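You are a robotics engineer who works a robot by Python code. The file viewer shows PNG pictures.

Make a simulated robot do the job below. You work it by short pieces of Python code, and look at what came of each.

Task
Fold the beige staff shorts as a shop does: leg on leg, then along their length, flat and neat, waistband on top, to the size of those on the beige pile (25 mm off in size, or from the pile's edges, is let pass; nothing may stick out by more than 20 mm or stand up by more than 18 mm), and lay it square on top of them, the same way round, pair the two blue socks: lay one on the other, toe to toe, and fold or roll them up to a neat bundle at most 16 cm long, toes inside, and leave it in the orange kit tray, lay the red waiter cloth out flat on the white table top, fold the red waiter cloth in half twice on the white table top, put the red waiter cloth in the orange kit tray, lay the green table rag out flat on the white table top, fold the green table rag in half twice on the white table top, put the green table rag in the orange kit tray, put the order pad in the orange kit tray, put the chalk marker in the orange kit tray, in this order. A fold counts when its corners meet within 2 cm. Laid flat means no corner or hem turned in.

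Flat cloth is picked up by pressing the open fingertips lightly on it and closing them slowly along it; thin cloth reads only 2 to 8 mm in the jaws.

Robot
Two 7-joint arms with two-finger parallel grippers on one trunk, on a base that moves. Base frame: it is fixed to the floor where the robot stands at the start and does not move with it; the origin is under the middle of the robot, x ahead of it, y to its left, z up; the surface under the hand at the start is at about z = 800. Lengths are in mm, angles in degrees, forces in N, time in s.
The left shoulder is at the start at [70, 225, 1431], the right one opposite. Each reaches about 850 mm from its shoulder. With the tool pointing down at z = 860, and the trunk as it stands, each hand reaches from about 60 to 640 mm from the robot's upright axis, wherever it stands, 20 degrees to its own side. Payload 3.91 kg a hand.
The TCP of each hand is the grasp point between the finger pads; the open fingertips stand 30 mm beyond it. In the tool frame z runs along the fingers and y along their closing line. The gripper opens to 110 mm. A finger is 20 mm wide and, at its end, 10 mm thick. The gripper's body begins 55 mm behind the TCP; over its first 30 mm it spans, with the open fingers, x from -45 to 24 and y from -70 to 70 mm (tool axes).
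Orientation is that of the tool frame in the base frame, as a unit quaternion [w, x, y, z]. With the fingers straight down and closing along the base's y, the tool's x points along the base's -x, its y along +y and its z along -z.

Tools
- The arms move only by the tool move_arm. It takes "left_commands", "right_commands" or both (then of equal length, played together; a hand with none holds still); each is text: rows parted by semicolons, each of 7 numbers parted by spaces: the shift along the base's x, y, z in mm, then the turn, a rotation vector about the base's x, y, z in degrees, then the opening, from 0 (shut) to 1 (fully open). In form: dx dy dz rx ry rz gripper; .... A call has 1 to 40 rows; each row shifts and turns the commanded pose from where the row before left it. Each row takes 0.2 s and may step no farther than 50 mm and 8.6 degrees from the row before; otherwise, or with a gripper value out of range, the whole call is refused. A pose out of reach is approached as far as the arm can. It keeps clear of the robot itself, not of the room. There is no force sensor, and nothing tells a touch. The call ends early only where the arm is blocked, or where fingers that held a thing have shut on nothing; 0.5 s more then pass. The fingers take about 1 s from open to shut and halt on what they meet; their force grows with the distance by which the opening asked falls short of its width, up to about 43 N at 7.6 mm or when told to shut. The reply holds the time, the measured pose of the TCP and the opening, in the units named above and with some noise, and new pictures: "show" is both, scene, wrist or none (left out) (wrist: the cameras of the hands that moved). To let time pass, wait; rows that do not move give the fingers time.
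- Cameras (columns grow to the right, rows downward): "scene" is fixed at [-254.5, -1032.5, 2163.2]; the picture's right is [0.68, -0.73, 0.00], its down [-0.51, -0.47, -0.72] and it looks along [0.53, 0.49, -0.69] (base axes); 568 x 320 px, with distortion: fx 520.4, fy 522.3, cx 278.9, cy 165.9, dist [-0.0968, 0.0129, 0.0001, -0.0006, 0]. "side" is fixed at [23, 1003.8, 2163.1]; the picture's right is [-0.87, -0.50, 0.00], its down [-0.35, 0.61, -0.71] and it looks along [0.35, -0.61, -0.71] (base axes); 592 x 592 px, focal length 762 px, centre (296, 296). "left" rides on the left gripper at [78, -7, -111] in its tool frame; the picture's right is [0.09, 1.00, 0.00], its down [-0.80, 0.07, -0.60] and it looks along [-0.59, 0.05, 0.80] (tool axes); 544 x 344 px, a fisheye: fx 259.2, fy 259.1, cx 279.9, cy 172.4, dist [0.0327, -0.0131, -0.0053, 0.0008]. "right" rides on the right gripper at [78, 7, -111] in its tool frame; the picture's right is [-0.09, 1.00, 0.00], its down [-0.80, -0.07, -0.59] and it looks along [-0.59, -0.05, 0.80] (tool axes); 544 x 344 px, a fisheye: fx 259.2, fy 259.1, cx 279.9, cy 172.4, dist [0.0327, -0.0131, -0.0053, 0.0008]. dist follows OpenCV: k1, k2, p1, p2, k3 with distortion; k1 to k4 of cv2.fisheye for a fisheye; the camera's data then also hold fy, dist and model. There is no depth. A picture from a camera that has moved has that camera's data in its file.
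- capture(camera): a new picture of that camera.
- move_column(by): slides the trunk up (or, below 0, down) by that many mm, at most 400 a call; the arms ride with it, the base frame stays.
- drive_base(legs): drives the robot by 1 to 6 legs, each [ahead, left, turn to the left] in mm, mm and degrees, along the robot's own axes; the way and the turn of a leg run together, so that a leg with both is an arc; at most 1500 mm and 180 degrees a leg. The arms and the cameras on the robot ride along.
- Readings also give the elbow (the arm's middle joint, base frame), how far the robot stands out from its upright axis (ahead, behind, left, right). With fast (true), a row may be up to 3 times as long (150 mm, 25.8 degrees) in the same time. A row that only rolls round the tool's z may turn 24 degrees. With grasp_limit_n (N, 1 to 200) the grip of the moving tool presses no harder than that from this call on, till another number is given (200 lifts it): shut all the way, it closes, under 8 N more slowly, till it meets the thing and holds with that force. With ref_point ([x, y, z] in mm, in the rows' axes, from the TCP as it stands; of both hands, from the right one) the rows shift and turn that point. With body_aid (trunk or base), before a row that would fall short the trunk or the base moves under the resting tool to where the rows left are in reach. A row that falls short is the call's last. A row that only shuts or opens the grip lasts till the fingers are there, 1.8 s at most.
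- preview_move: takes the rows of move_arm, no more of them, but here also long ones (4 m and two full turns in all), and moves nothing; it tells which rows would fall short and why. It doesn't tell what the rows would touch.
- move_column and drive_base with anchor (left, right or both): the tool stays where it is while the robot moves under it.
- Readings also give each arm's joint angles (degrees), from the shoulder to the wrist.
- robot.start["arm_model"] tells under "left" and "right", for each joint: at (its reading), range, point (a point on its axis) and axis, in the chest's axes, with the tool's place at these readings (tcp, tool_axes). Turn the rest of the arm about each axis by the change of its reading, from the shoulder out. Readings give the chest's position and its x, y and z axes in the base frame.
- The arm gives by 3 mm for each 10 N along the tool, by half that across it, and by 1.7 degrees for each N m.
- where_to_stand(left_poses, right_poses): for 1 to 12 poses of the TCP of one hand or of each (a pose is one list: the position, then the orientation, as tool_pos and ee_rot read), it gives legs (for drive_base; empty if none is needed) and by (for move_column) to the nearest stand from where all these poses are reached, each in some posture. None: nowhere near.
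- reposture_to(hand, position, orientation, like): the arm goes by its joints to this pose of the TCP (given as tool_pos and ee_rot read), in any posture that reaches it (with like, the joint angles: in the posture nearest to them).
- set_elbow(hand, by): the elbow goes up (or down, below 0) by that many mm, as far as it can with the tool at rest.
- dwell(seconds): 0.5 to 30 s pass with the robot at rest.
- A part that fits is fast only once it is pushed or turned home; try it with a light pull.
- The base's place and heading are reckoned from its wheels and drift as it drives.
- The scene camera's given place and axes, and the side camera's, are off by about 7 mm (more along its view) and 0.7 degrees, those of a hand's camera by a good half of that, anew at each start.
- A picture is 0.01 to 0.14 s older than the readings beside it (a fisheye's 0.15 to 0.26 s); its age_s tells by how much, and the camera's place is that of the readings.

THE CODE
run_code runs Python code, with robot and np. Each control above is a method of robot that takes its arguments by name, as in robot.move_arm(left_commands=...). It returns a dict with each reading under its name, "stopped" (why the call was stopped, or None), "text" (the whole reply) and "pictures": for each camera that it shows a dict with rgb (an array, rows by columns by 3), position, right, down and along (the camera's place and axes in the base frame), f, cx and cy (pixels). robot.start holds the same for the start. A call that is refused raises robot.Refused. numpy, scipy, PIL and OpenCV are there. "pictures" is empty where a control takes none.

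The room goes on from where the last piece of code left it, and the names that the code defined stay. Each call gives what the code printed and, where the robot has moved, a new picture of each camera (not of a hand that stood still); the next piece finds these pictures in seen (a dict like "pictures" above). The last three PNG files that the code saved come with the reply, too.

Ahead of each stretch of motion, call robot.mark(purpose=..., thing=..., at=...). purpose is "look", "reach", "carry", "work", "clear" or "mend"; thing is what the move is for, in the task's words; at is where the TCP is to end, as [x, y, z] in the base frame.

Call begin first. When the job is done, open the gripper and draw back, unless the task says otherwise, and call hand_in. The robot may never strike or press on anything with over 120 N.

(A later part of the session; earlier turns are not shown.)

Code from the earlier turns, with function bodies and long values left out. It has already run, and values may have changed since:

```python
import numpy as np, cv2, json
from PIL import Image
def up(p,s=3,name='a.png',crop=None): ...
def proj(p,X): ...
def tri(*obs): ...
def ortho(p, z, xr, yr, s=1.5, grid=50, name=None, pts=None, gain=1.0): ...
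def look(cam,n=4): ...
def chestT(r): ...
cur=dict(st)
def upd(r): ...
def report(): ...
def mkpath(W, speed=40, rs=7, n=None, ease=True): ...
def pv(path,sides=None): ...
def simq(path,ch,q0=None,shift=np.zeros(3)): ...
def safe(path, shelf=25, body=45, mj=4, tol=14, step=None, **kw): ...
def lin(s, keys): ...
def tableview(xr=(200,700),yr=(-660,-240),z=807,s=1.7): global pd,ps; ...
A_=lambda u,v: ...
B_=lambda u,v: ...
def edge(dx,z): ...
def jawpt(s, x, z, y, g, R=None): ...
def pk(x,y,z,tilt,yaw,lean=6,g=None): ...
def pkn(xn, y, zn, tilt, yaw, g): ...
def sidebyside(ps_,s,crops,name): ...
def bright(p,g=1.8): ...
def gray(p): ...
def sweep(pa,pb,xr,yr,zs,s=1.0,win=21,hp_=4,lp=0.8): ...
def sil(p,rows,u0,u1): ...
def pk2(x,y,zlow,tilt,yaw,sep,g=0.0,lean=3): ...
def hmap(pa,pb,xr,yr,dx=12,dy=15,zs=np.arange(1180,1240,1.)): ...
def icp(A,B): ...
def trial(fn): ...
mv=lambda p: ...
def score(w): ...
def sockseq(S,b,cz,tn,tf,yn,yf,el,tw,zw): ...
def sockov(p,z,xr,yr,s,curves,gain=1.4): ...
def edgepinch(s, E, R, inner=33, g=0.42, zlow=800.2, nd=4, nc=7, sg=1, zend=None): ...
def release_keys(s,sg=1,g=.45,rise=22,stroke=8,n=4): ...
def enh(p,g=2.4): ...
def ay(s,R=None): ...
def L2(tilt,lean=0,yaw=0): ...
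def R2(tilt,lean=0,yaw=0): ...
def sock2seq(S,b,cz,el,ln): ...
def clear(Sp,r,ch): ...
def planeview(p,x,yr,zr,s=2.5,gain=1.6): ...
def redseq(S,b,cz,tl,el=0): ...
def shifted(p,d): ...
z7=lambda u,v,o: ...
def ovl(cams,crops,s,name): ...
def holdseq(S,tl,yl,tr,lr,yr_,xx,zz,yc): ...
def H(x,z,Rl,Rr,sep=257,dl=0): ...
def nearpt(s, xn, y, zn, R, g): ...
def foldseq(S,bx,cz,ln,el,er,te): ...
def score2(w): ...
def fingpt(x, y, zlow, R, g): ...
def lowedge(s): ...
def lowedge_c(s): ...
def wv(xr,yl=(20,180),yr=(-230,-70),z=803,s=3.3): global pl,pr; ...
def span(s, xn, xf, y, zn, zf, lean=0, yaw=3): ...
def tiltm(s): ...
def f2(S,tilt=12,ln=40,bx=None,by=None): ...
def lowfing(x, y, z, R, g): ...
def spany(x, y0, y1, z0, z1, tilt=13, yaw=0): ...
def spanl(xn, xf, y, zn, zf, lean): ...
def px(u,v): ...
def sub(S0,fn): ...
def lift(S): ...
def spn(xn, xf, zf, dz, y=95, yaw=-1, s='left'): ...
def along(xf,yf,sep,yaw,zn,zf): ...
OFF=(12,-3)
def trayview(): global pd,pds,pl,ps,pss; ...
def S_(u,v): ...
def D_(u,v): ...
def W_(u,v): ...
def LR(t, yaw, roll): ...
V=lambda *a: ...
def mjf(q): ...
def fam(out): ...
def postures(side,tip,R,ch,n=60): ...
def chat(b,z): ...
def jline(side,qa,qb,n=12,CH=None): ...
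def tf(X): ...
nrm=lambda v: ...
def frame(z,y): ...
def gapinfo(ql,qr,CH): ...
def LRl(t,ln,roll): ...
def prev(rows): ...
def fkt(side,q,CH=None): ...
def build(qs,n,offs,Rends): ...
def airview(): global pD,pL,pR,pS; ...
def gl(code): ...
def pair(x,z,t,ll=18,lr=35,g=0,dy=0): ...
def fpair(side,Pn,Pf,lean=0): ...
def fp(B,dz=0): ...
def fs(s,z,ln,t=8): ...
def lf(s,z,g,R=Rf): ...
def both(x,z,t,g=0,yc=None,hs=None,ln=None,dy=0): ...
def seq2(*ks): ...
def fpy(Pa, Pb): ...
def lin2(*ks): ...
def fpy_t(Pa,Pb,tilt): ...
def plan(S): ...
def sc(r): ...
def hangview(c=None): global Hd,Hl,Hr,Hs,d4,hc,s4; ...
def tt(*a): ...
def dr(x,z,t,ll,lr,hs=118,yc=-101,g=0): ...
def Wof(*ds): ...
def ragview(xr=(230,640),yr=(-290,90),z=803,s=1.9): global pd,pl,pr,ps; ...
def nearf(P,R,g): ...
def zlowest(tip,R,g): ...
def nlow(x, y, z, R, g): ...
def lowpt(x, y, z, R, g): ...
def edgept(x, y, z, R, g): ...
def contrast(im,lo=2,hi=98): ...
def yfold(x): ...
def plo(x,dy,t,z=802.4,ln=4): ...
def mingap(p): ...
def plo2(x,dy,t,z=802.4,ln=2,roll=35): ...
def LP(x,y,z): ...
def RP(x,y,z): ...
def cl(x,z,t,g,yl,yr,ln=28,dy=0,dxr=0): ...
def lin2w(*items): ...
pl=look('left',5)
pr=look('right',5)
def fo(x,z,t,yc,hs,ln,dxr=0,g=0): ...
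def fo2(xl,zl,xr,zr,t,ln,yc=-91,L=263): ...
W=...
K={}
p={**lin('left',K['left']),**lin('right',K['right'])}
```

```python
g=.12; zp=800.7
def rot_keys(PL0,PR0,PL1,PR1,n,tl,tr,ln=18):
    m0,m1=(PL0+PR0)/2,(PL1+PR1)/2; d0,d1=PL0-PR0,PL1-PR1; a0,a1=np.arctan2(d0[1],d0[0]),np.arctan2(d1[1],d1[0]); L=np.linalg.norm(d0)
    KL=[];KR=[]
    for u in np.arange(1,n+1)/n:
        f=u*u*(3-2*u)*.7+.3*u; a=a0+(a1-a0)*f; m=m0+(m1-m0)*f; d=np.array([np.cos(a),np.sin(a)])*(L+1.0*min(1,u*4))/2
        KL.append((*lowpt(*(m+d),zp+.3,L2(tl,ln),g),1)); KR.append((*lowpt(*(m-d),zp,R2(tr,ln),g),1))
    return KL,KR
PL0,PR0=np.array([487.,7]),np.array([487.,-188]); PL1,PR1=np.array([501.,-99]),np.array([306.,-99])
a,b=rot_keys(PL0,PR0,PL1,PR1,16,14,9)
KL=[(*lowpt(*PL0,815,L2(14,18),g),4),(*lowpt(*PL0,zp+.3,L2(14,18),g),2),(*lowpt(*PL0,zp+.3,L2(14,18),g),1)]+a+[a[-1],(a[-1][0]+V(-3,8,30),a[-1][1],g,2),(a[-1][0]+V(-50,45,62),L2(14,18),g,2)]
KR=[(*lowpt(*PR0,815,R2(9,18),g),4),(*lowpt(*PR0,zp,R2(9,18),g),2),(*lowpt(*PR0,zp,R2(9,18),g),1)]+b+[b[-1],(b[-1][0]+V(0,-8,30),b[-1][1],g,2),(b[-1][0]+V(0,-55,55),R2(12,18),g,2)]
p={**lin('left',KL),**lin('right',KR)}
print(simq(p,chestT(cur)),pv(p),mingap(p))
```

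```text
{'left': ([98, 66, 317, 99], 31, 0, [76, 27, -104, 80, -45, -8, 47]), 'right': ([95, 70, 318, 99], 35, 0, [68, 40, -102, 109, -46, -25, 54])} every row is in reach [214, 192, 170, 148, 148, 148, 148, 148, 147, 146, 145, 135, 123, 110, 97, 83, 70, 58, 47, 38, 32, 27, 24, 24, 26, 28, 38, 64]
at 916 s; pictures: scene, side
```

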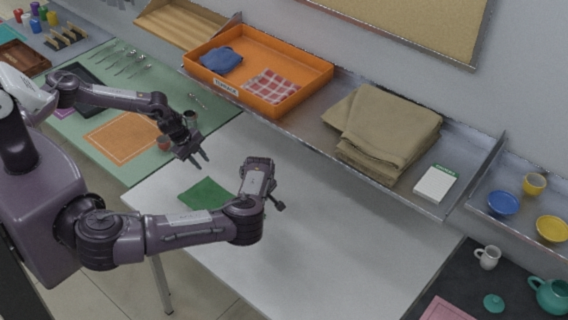

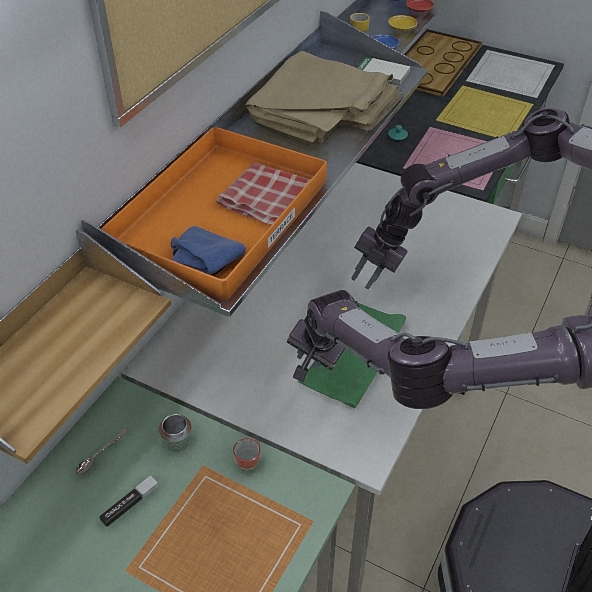

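```python
ln=25
a,b=rot_keys(PL0,PR0,PL1,PR1,16,14,9,ln)
KL=[(*lowpt(*PL0,815,L2(14,ln),g),4),(*lowpt(*PL0,zp+.3,L2(14,ln),g),2),(*lowpt(*PL0,zp+.3,L2(14,ln),g),1)]+a+[a[-1],(a[-1][0]+V(-3,8,30),a[-1][1],g,2),(a[-1][0]+V(-70,55,58),L2(14,22),g,2)]
KR=[(*lowpt(*PR0,815,R2(9,ln),g),4),(*lowpt(*PR0,zp,R2(9,ln),g),2),(*lowpt(*PR0,zp,R2(9,ln),g),1)]+b+[b[-1],(b[-1][0]+V(0,-8,30),b[-1][1],g,2),(b[-1][0]+V(0,-60,50),R2(12,22),g,2)]
p={**lin('left',KL),**lin('right',KR)}
print(simq(p,chestT(cur)),pv(p),min(mingap(p)))
upd(robot.dwell(seconds=1))
robot.mark(purpose="work",thing="green table rag",at=[403,-99,805])
safe(p,shelf=20,mj=5,tol=45); report()
ragview(xr=(220,600),yr=(-250,50),s=2.3)
sidebyside([enh(pl,1.5),enh(pr,1.5)],2.4,[(60,10,400,220),(140,10,480,220)],'a.png')
```

```text
{'left': ([98, 63, 316, 99], 35, 0, [74, 33, -103, 86, -41, -7, 45]), 'right': ([96, 67, 318, 99], 34, 0, [66, 44, -101, 109, -41, -22, 48])} every row is in reach 36
left tip [445.7 -52.6 867.9] err [-0.9  0.6  0.7] w 13.0 q [74, 34, -104, 88, -41, -8, 45]
right tip [ 321.5 -150.4  857.7] err [ 0.4 -0.3  0.3] w 13.0 q [66, 44, -102, 110, -42, -22, 49]
left shelf,table,wall,body [164, 99, 406, 99] elbow [225.0, 276.0, 1246.0]
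right shelf,table,wall,body [265, 99, 525, 99] elbow [186.0, -522.0, 1224.0]
arms 88
at 924 s; pictures: scene, right, left, side, b.png, d.png, a.png
```

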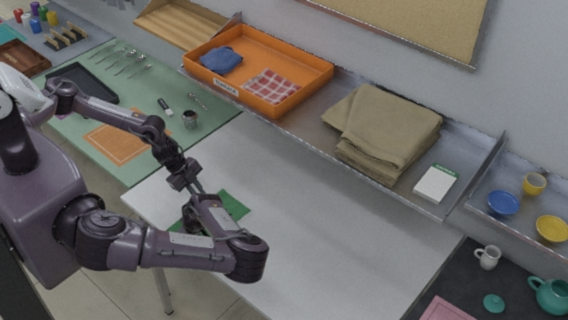

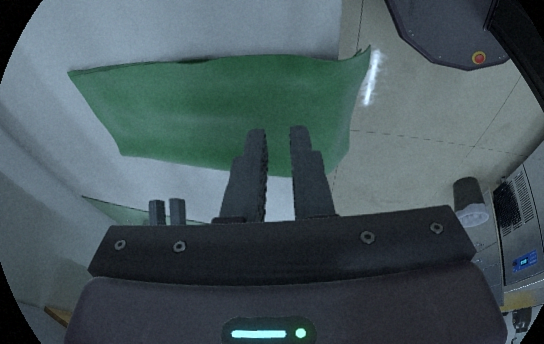

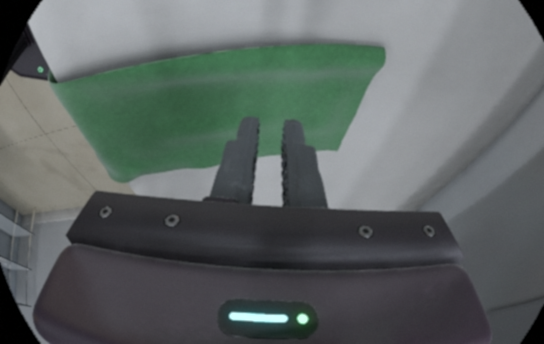

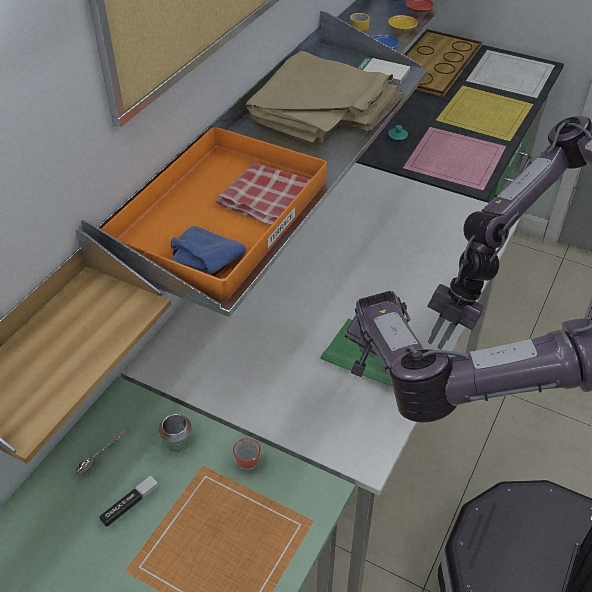

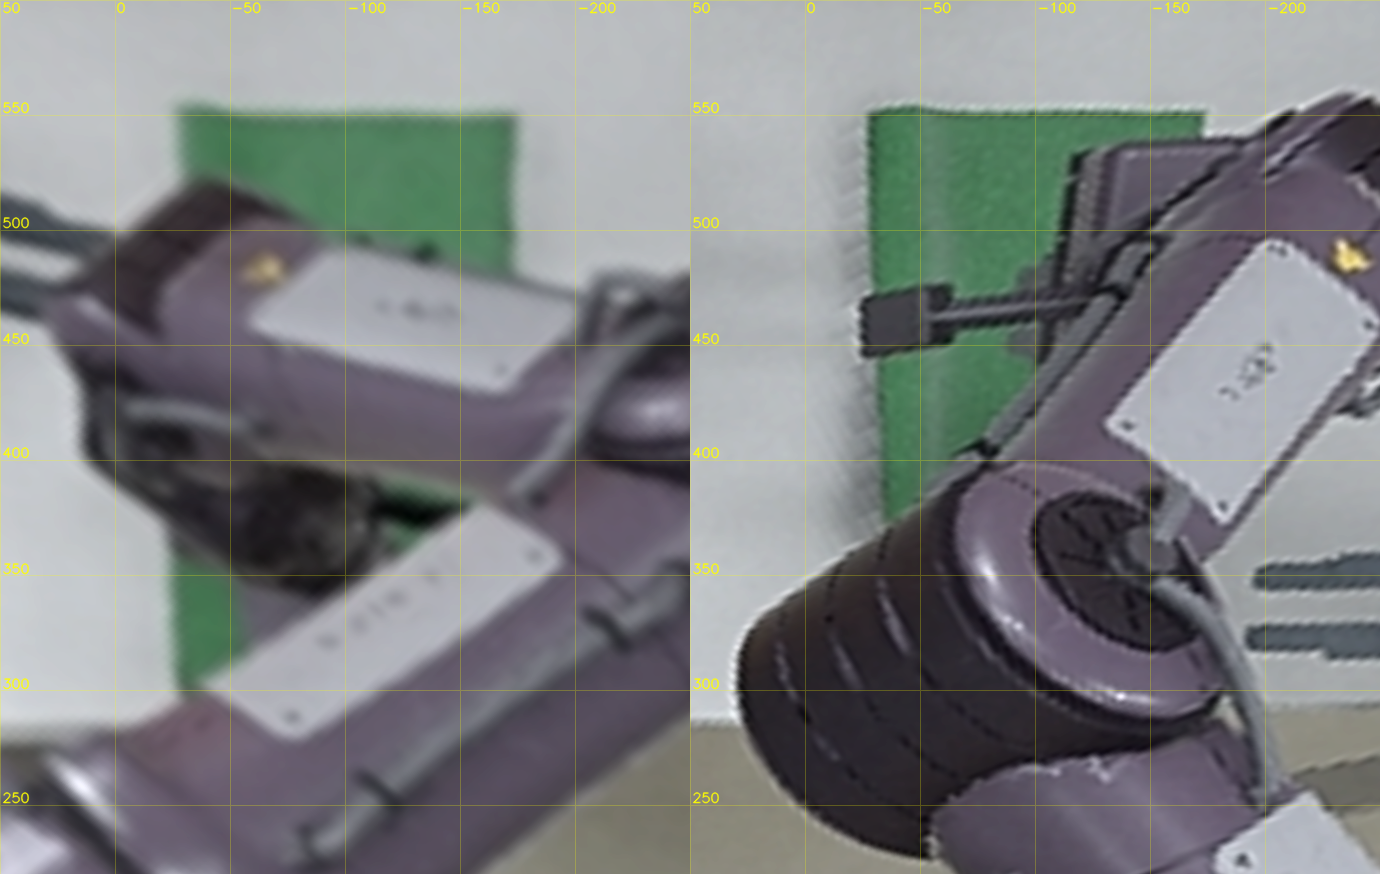

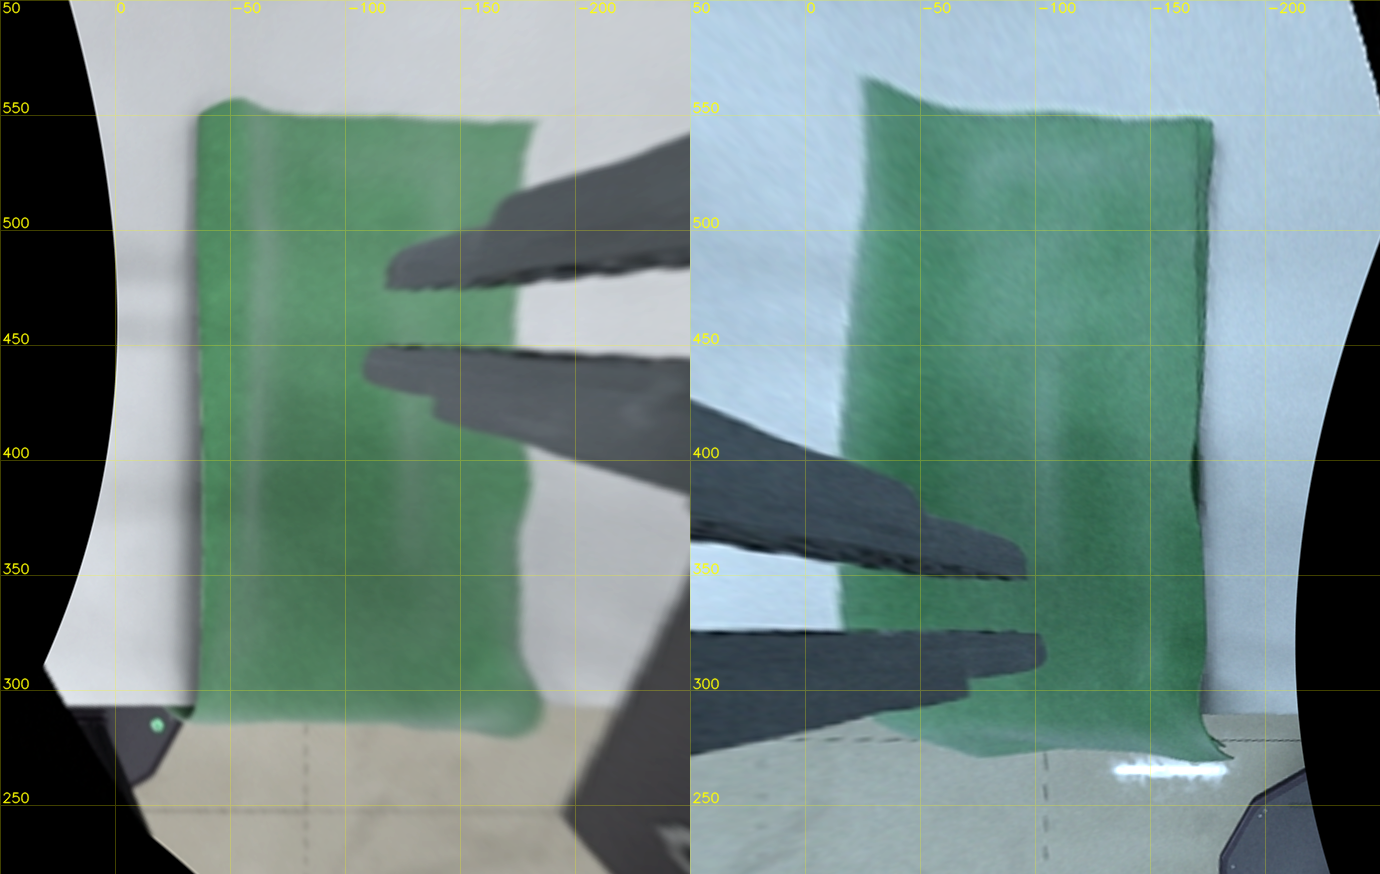

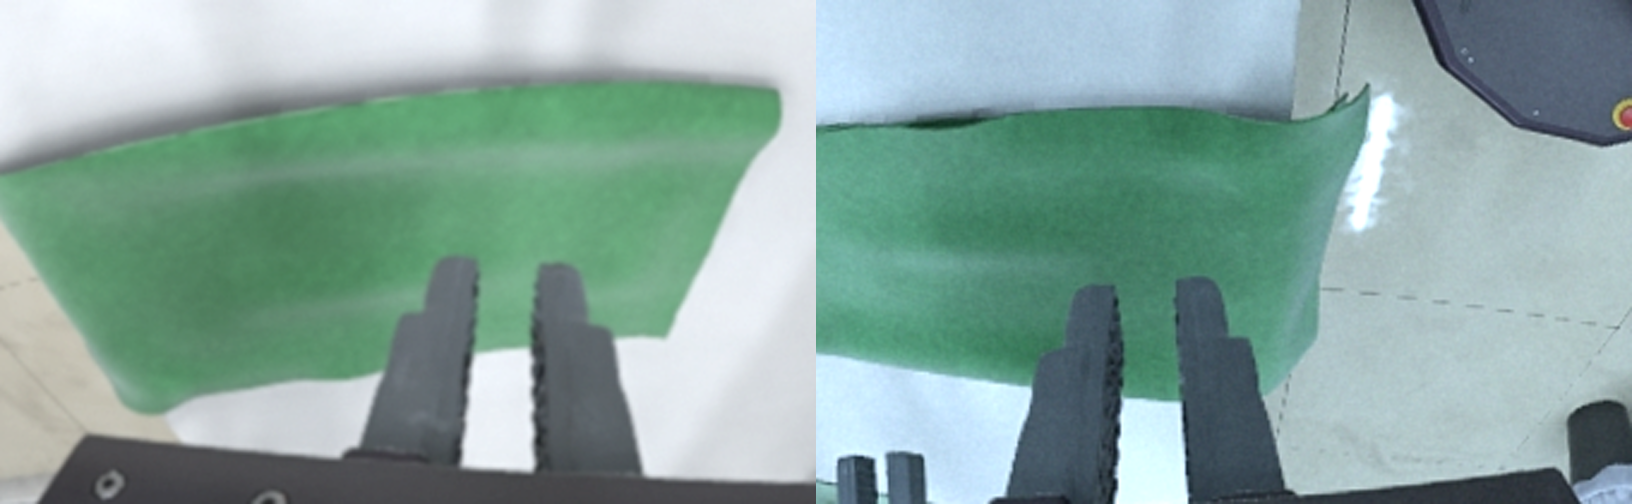

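```python
Q1l,Q1r=pl,pr
yl,yr=-48,-161
W=Wof(cl(330,862,24,.25,yl,yr,24,2),cl(266,848,38,.4,yl,yr,26,8),cl(238,798,57,.58,yl,yr,28,20),cl(246,762,66,.68,yl,yr,28,19),cl(283,758,66,.68,yl,yr))
W['right'][0]=cl(298,860,22,.25,yl,yr,24,2)['right']
p=mkpath(W,[38,32,28,20,14],7); print(len(p['left'][0]),simq(p,chestT(cur)),pv(p),min(mingap(p)))
robot.mark(purpose="reach",thing="green table rag",at=[298,-104,792])
safe(p,shelf=20,mj=-3,tol=45); report()
pl=look('left',5); pr=look('right',5)
sidebyside([enh(pl,1.5),enh(pr,1.5)],4,[(180,50,370,220),(185,50,375,220)],'a.png')
ps=look('scene',6); pd=look('side',6)
Image.fromarray(np.hstack([ortho(shifted(q,OFF),803,(220,600),(-250,50),2.3,50,gain=1.25) for q in (ps,pd)])).save('b.png')
```

```text
14 {'left': ([182, 36, 428, 99], 13, 0, [37, 34, -129, 88, 65, -22, -24]), 'right': ([266, 36, 527, 99], 16, 0, [33, 37, -123, 89, 63, -18, -26])} every row is in reach 91
left tip [297.7 -47.5 793.1] err [-0.4  0.6  1.1] w 75.2 q [30, 38, -117, 90, 59, -16, -29]
right tip [ 300.  -161.5  791.6] err [ 1.9 -0.4 -0.3] w 74.5 q [31, 38, -119, 90, 61, -17, -28]
left shelf,table,wall,body [421, 39, 629, 99] elbow [91.0, 295.0, 1100.0]
right shelf,table,wall,body [420, 38, 626, 99] elbow [98.0, -498.0, 1103.0]
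arms 115
at 928 s; pictures: scene, right, left, side, a.png, b.png
```

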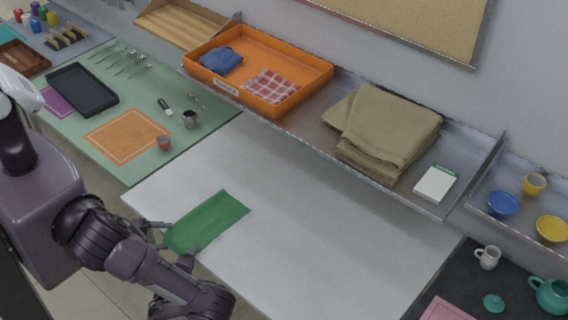

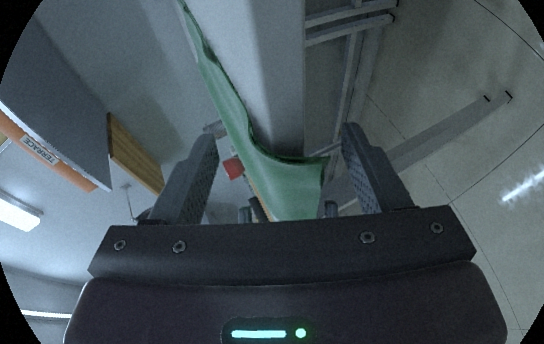

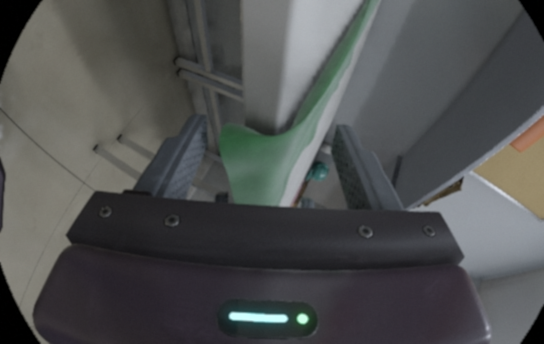

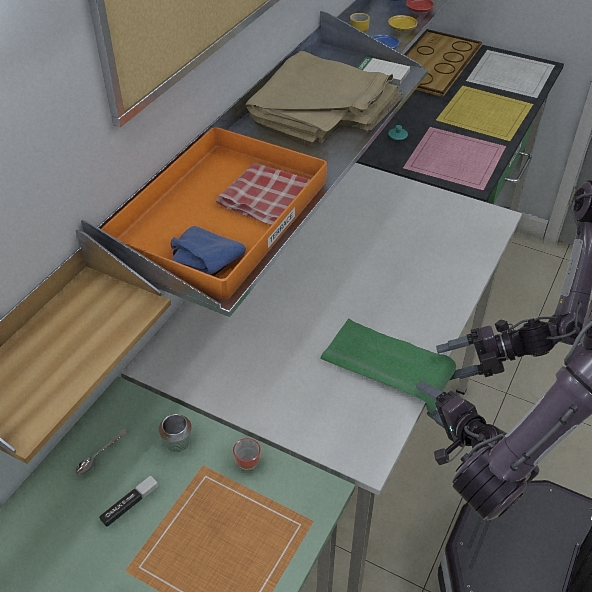

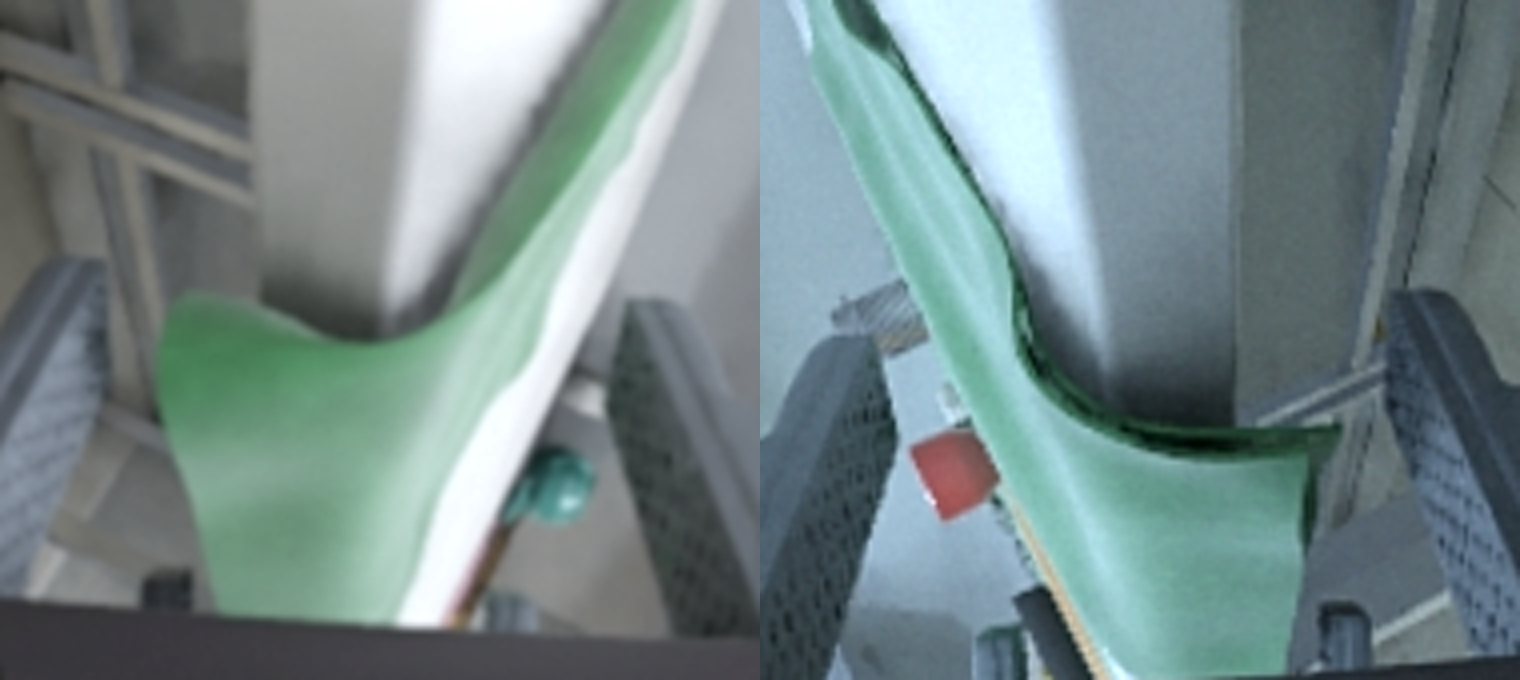

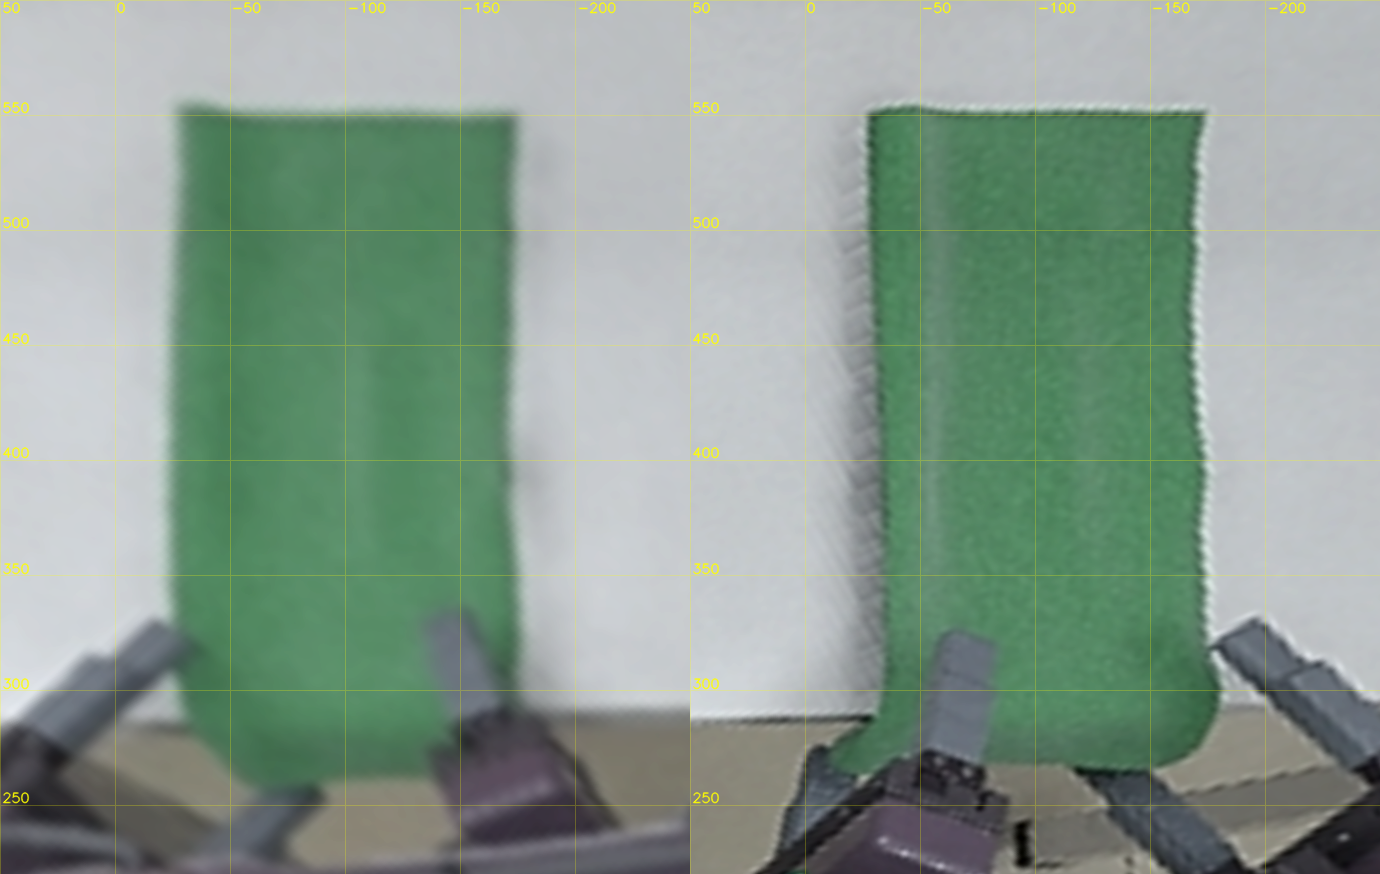

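```python
d5=shifted(pd,OFF+np.array([0,0,0])[:len(OFF)] if False else OFF); s5=shifted(ps,OFF)
print('L corner',tri((pl,180+180/4,50+300/4),(Q1l,*proj(Q1l,V(293,-21,803)))),tri((pl,180+180/4,50+300/4),(d5,*proj(d5,V(272,-10,803)))))
print('L hem',tri((pl,180+162/4,50+385/4),(s5,*proj(s5,V(258,-68,803)))))
print('R lower',tri((pr,185+(1340-760)/4,50+428/4),(Q1r,*proj(Q1r,V(275,-182,803)))),'R upper',tri((pr,185+(1305-760)/4,50+455/4),(Q1r,*proj(Q1r,V(270,-186,803)))))
up(enh(Q1l,1.7),12,'a.png',crop=(25,50,95,120))
```

```text
L corner (array([276.3, -31.2, 778.3]), [2.9, 2.9]) (array([276.8, -28.9, 776.9]), [0.5, 0.5])
L hem (array([271.1, -45.8, 773.4]), [2.3, 2.3])
R lower (array([ 272.4, -166.1,  773.8]), [1.6, 1.6]) R upper (array([ 267.6, -175.6,  783. ]), [1.2, 1.2])
at 928 s; pictures: a.png
```

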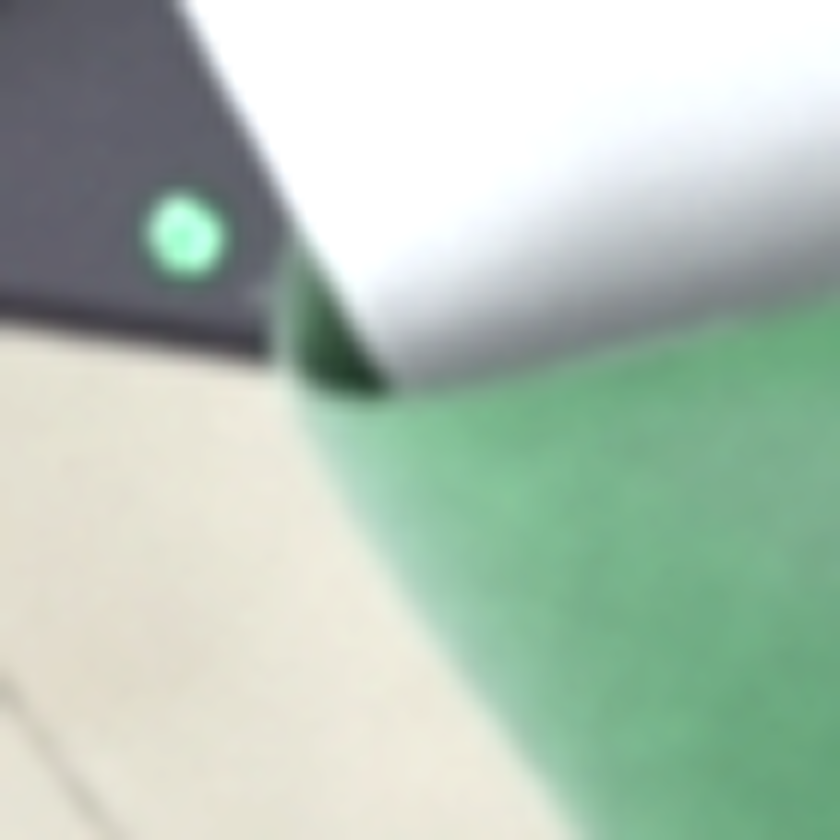

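```python
yl=-45.5
p=lin2w((cl(284.9,764,66,.62,yl,yr,dxr=-2.2),1),(cl(284.9,776,66,.48,yl,yr,dxr=-2.2),2),(cl(284.7,790,66,.3,yl,yr,dxr=-2.2),2),(cl(284,800,66,.1,yl,yr,dxr=-1.8),2),(cl(283.5,803,66,0,yl,yr,dxr=-1.5),2),(cl(283.5,803,66,0,yl,yr,dxr=-1.5),2))
robot.mark(purpose="reach",thing="green table rag",at=[283,-103,803])
safe(p,shelf=20,mj=-3,tol=45)
pl=look('left',5); pr=look('right',5)
sidebyside([enh(pl,1.5),enh(pr,1.5)],5,[(200,60,345,200),(205,60,350,200)],'a.png')
ps=look('scene',6); pd=look('side',6)
Image.fromarray(np.hstack([ortho(shifted(q,OFF),803,(220,600),(-250,50),2.3,50,gain=1.25) for q in (ps,pd)])).save('b.png')
```

```text
left tip [283.4 -45.1 803.6] err [-0.   0.5  0.6] w 2.9 q [29, 40, -117, 94, 61, -15, -32]
right tip [ 283.6 -161.3  803.3] err [ 1.6 -0.3  0.3] w 4.0 q [30, 40, -120, 94, 63, -16, -31]
at 931 s; pictures: scene, right, left, side, a.png, b.png
```

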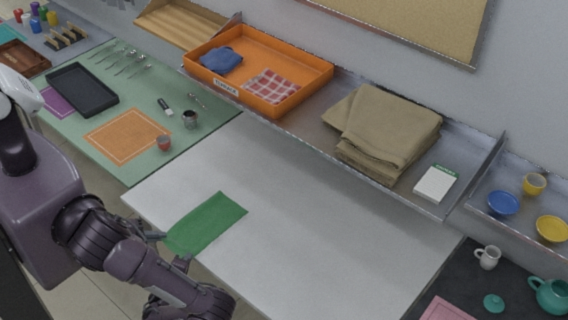

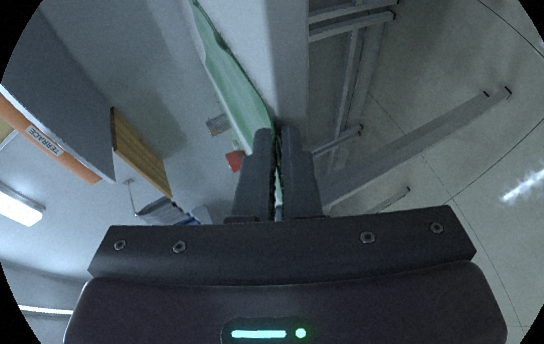

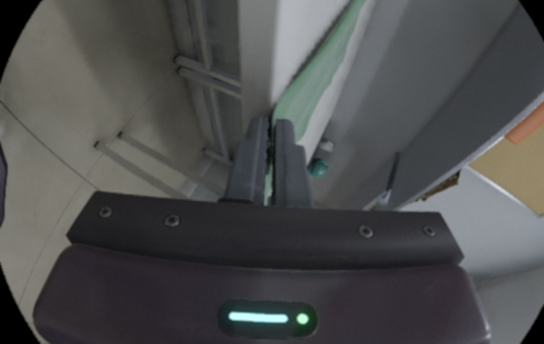

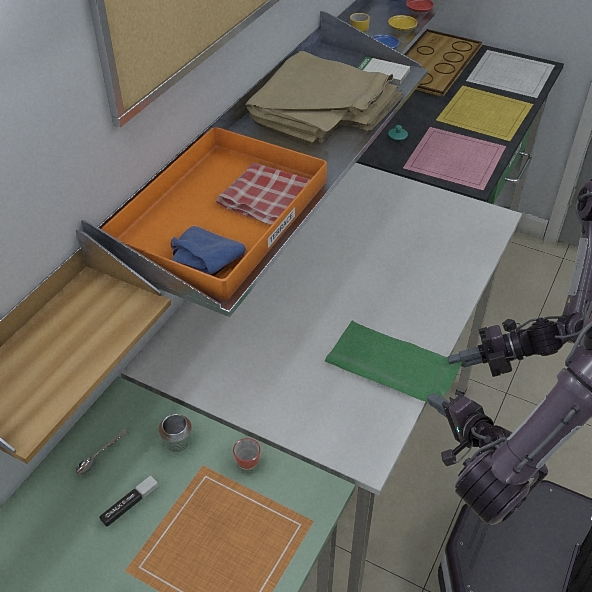

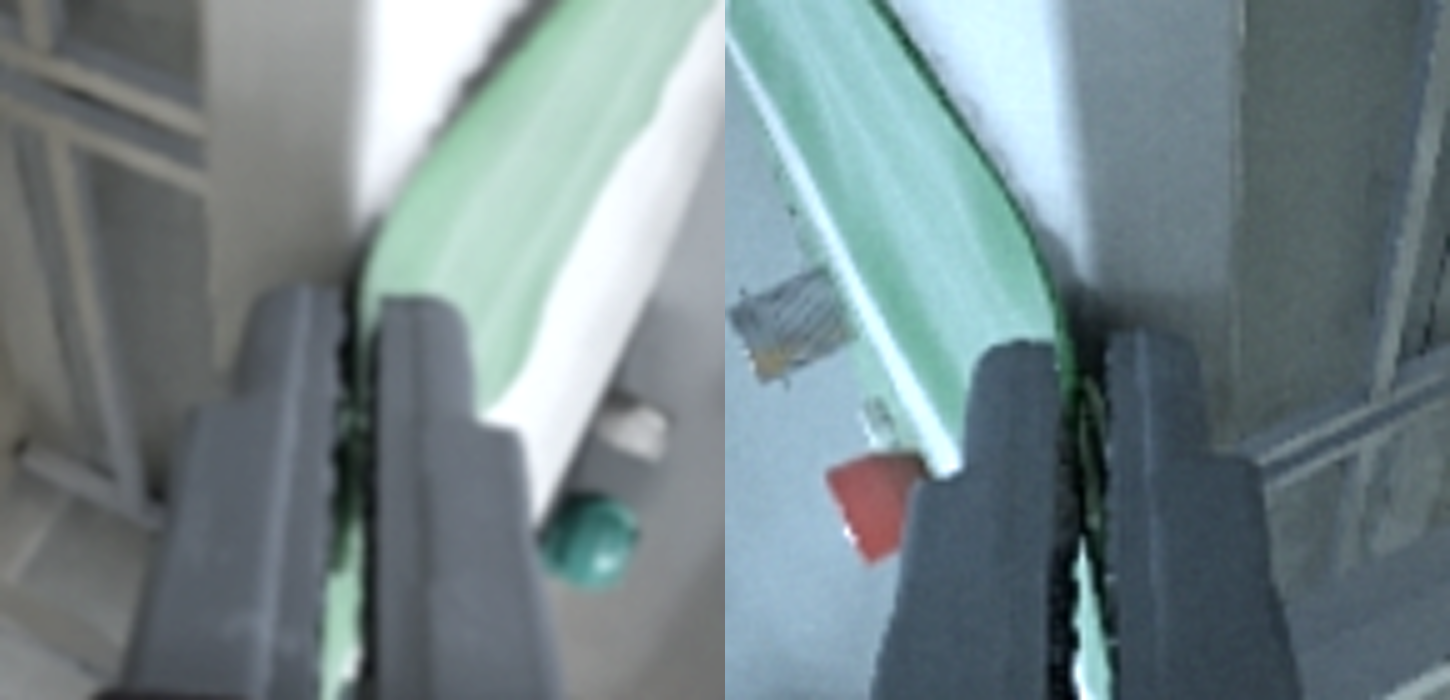

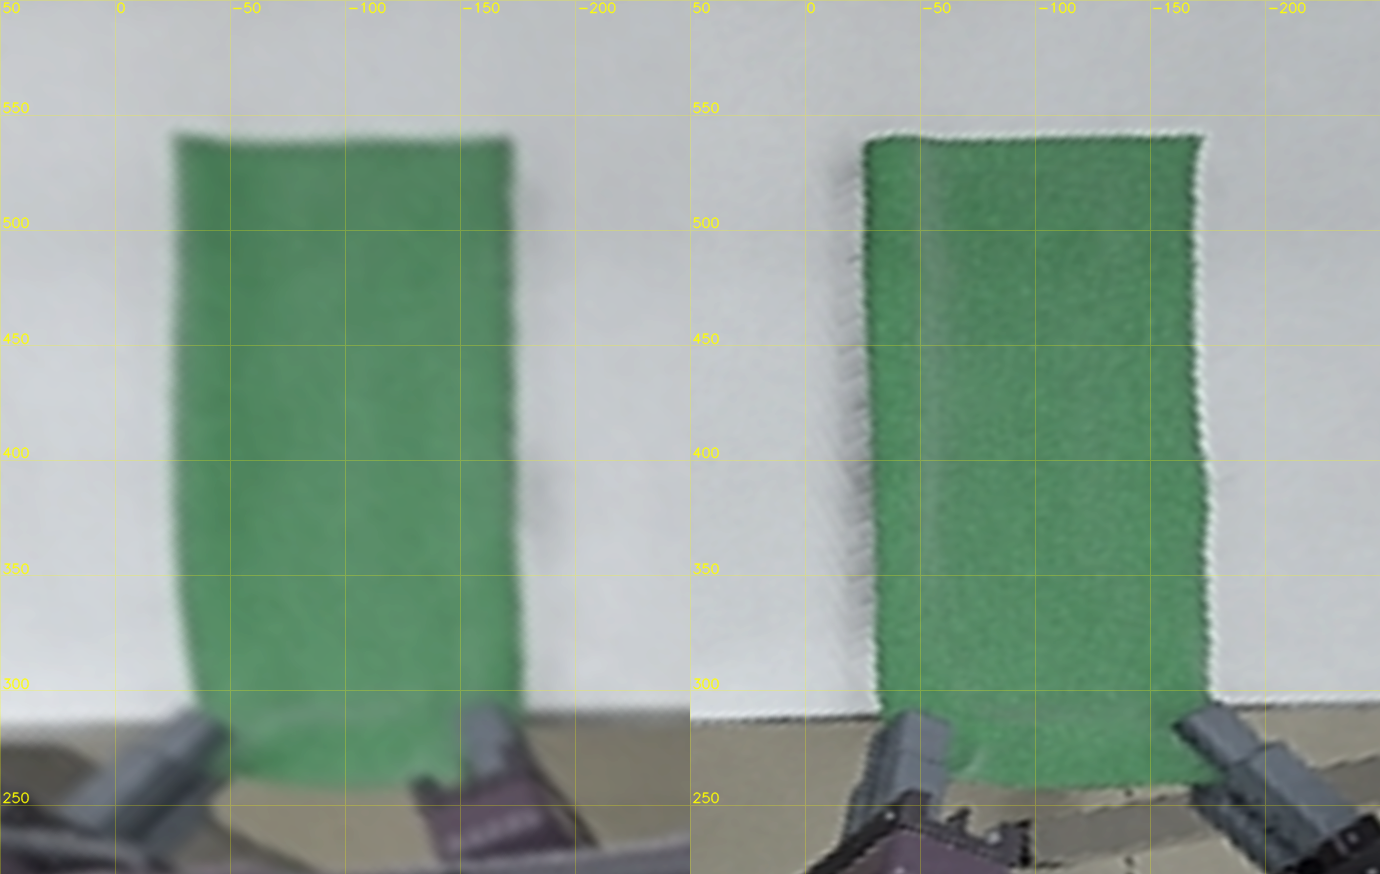

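```python
pl=look('left',14); pr=look('right',14)
sidebyside([enh(pl,2.6),enh(pr,2.8)],10,[(240,105,300,210),(250,115,310,220)],'a.png')
pd=look('side',14); ps=look('scene',14)
sidebyside([enh(ps,1.6),enh(pd,1.6)],12,[(150,215,210,280),(415,345,475,410)],'b.png')
```

```text
at 931 s; pictures: a.png, b.png
```

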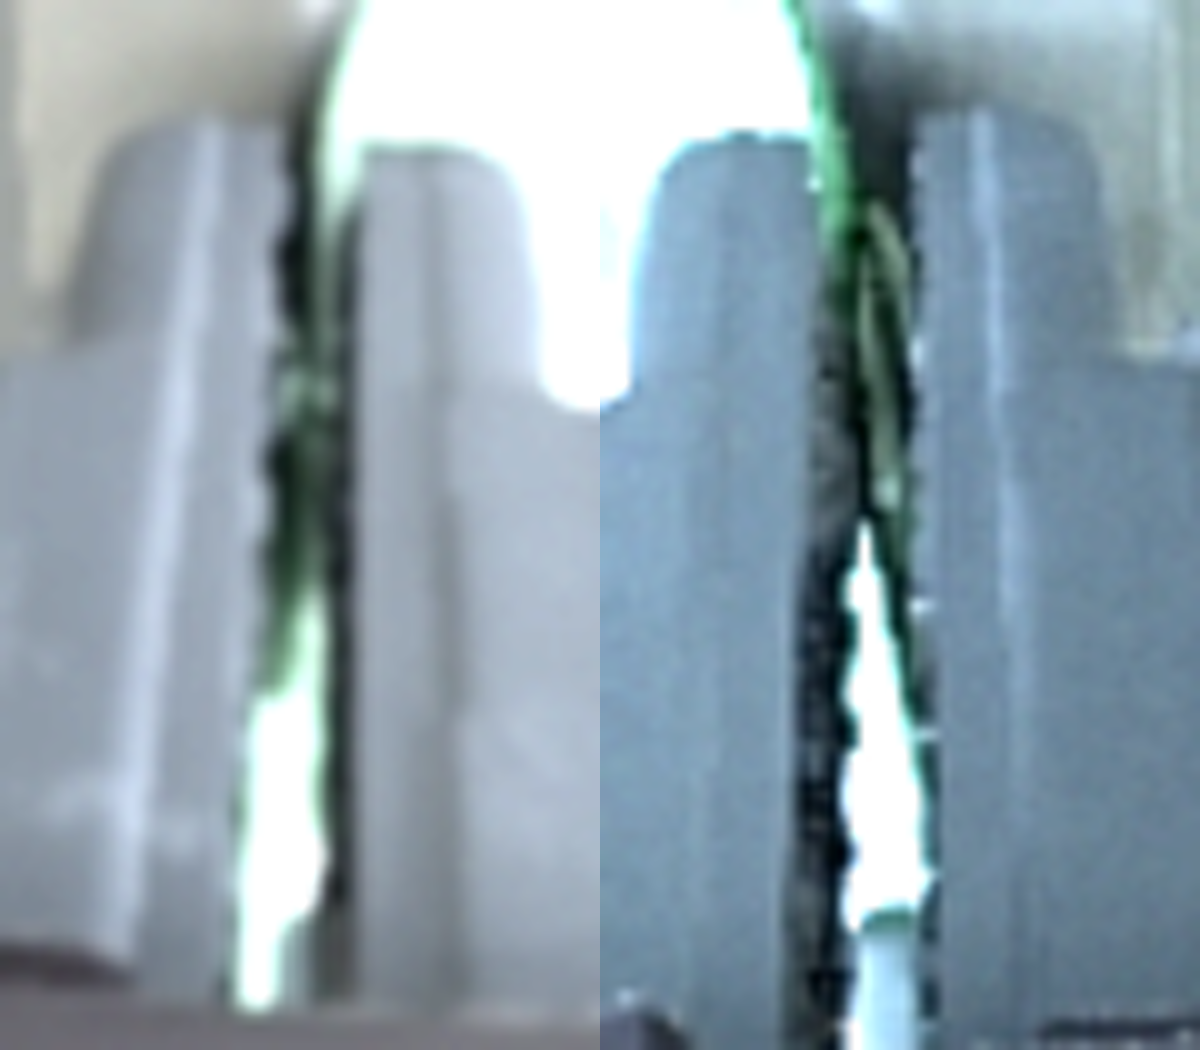

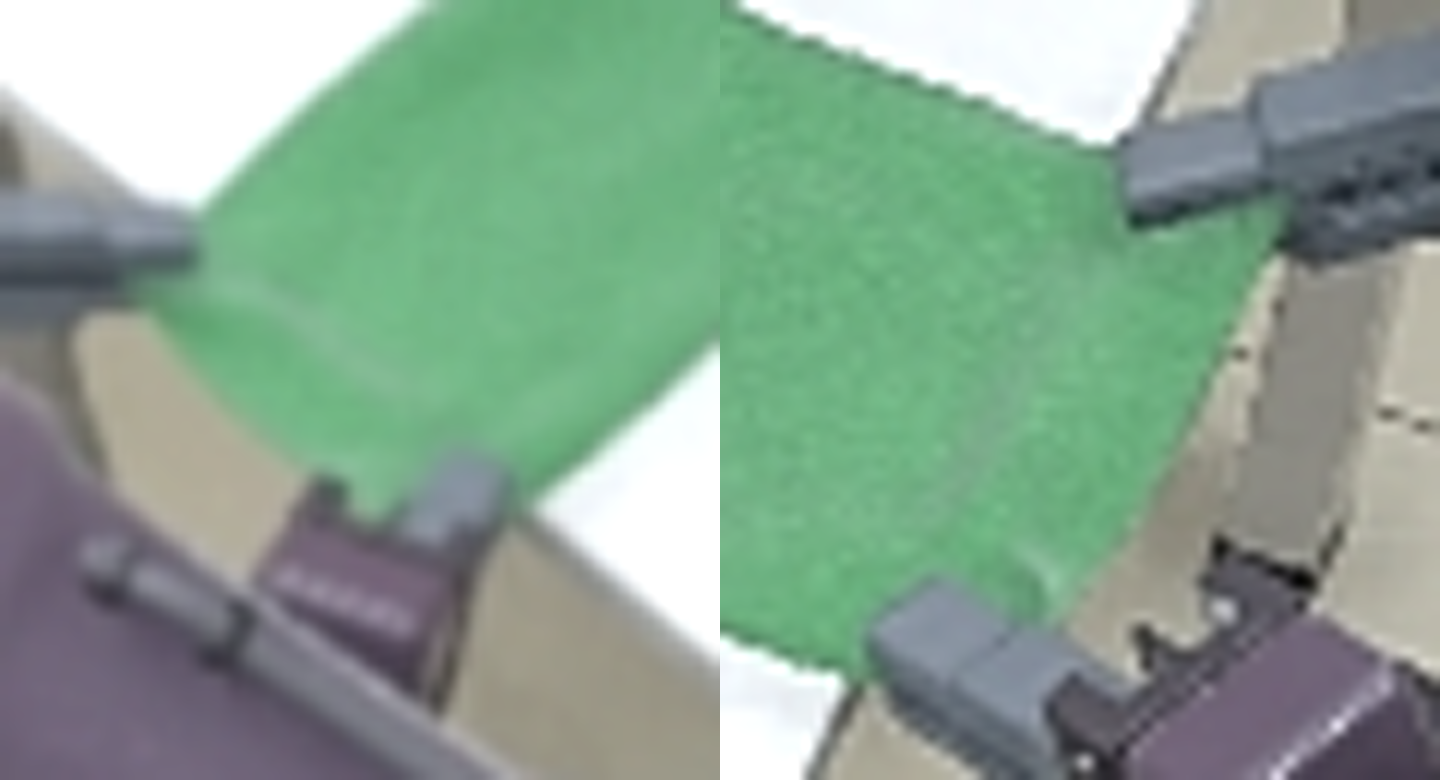

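```python
yc=(yl+yr)/2; hs=(yl-yr)/2
W=Wof(fo(288,832,60,yc,hs,28,-1.5),fo(322,874,48,yc,hs,28,-1.5),fo(380,890,32,yc+1,hs+.5,27,-1.5),fo(432,868,20,yc+1.5,hs+.5,26,-1.5),fo(470,838,14,yc+2,hs+.5,25,-1.5),fo(492,824,12,yc+2,hs+.5,24,-1.5))
p=mkpath(W,20,5); print(len(p['left'][0]),simq(p,chestT(cur)),pv(p),min(mingap(p)))
robot.mark(purpose="work",thing="green table rag",at=[492,-101,824])
safe(p,shelf=20,mj=-3,tol=45); report()
ragview(xr=(350,590),yr=(-230,20),s=2.9,z=805)
sidebyside([enh(pl,1.5),enh(pr,1.5)],3,[(90,50,350,190),(210,50,470,190)],'a.png')
```

```text
16 {'left': ([126, 60, 351, 99], 25, 0, [66, 26, -95, 64, -43, 1, 31]), 'right': ([128, 61, 353, 99], 23, 0, [67, 26, -98, 65, -42, 2, 34])} every row is in reach 111
left tip [491.9 -42.6 824. ] err [-0.1  0.5 -0.1] w 2.9 q [66, 27, -94, 67, -43, 0, 32]
right tip [ 491.9 -159.7  824.3] err [ 1.5 -0.3  0.3] w 4.0 q [67, 27, -97, 67, -42, 0, 33]
left shelf,table,wall,body [130, 83, 355, 99] elbow [227.0, 244.0, 1203.0]
right shelf,table,wall,body [128, 83, 354, 99] elbow [231.0, -446.0, 1208.0]
arms 112
at 935 s; pictures: scene, right, left, side, b.png, d.png, a.png
```

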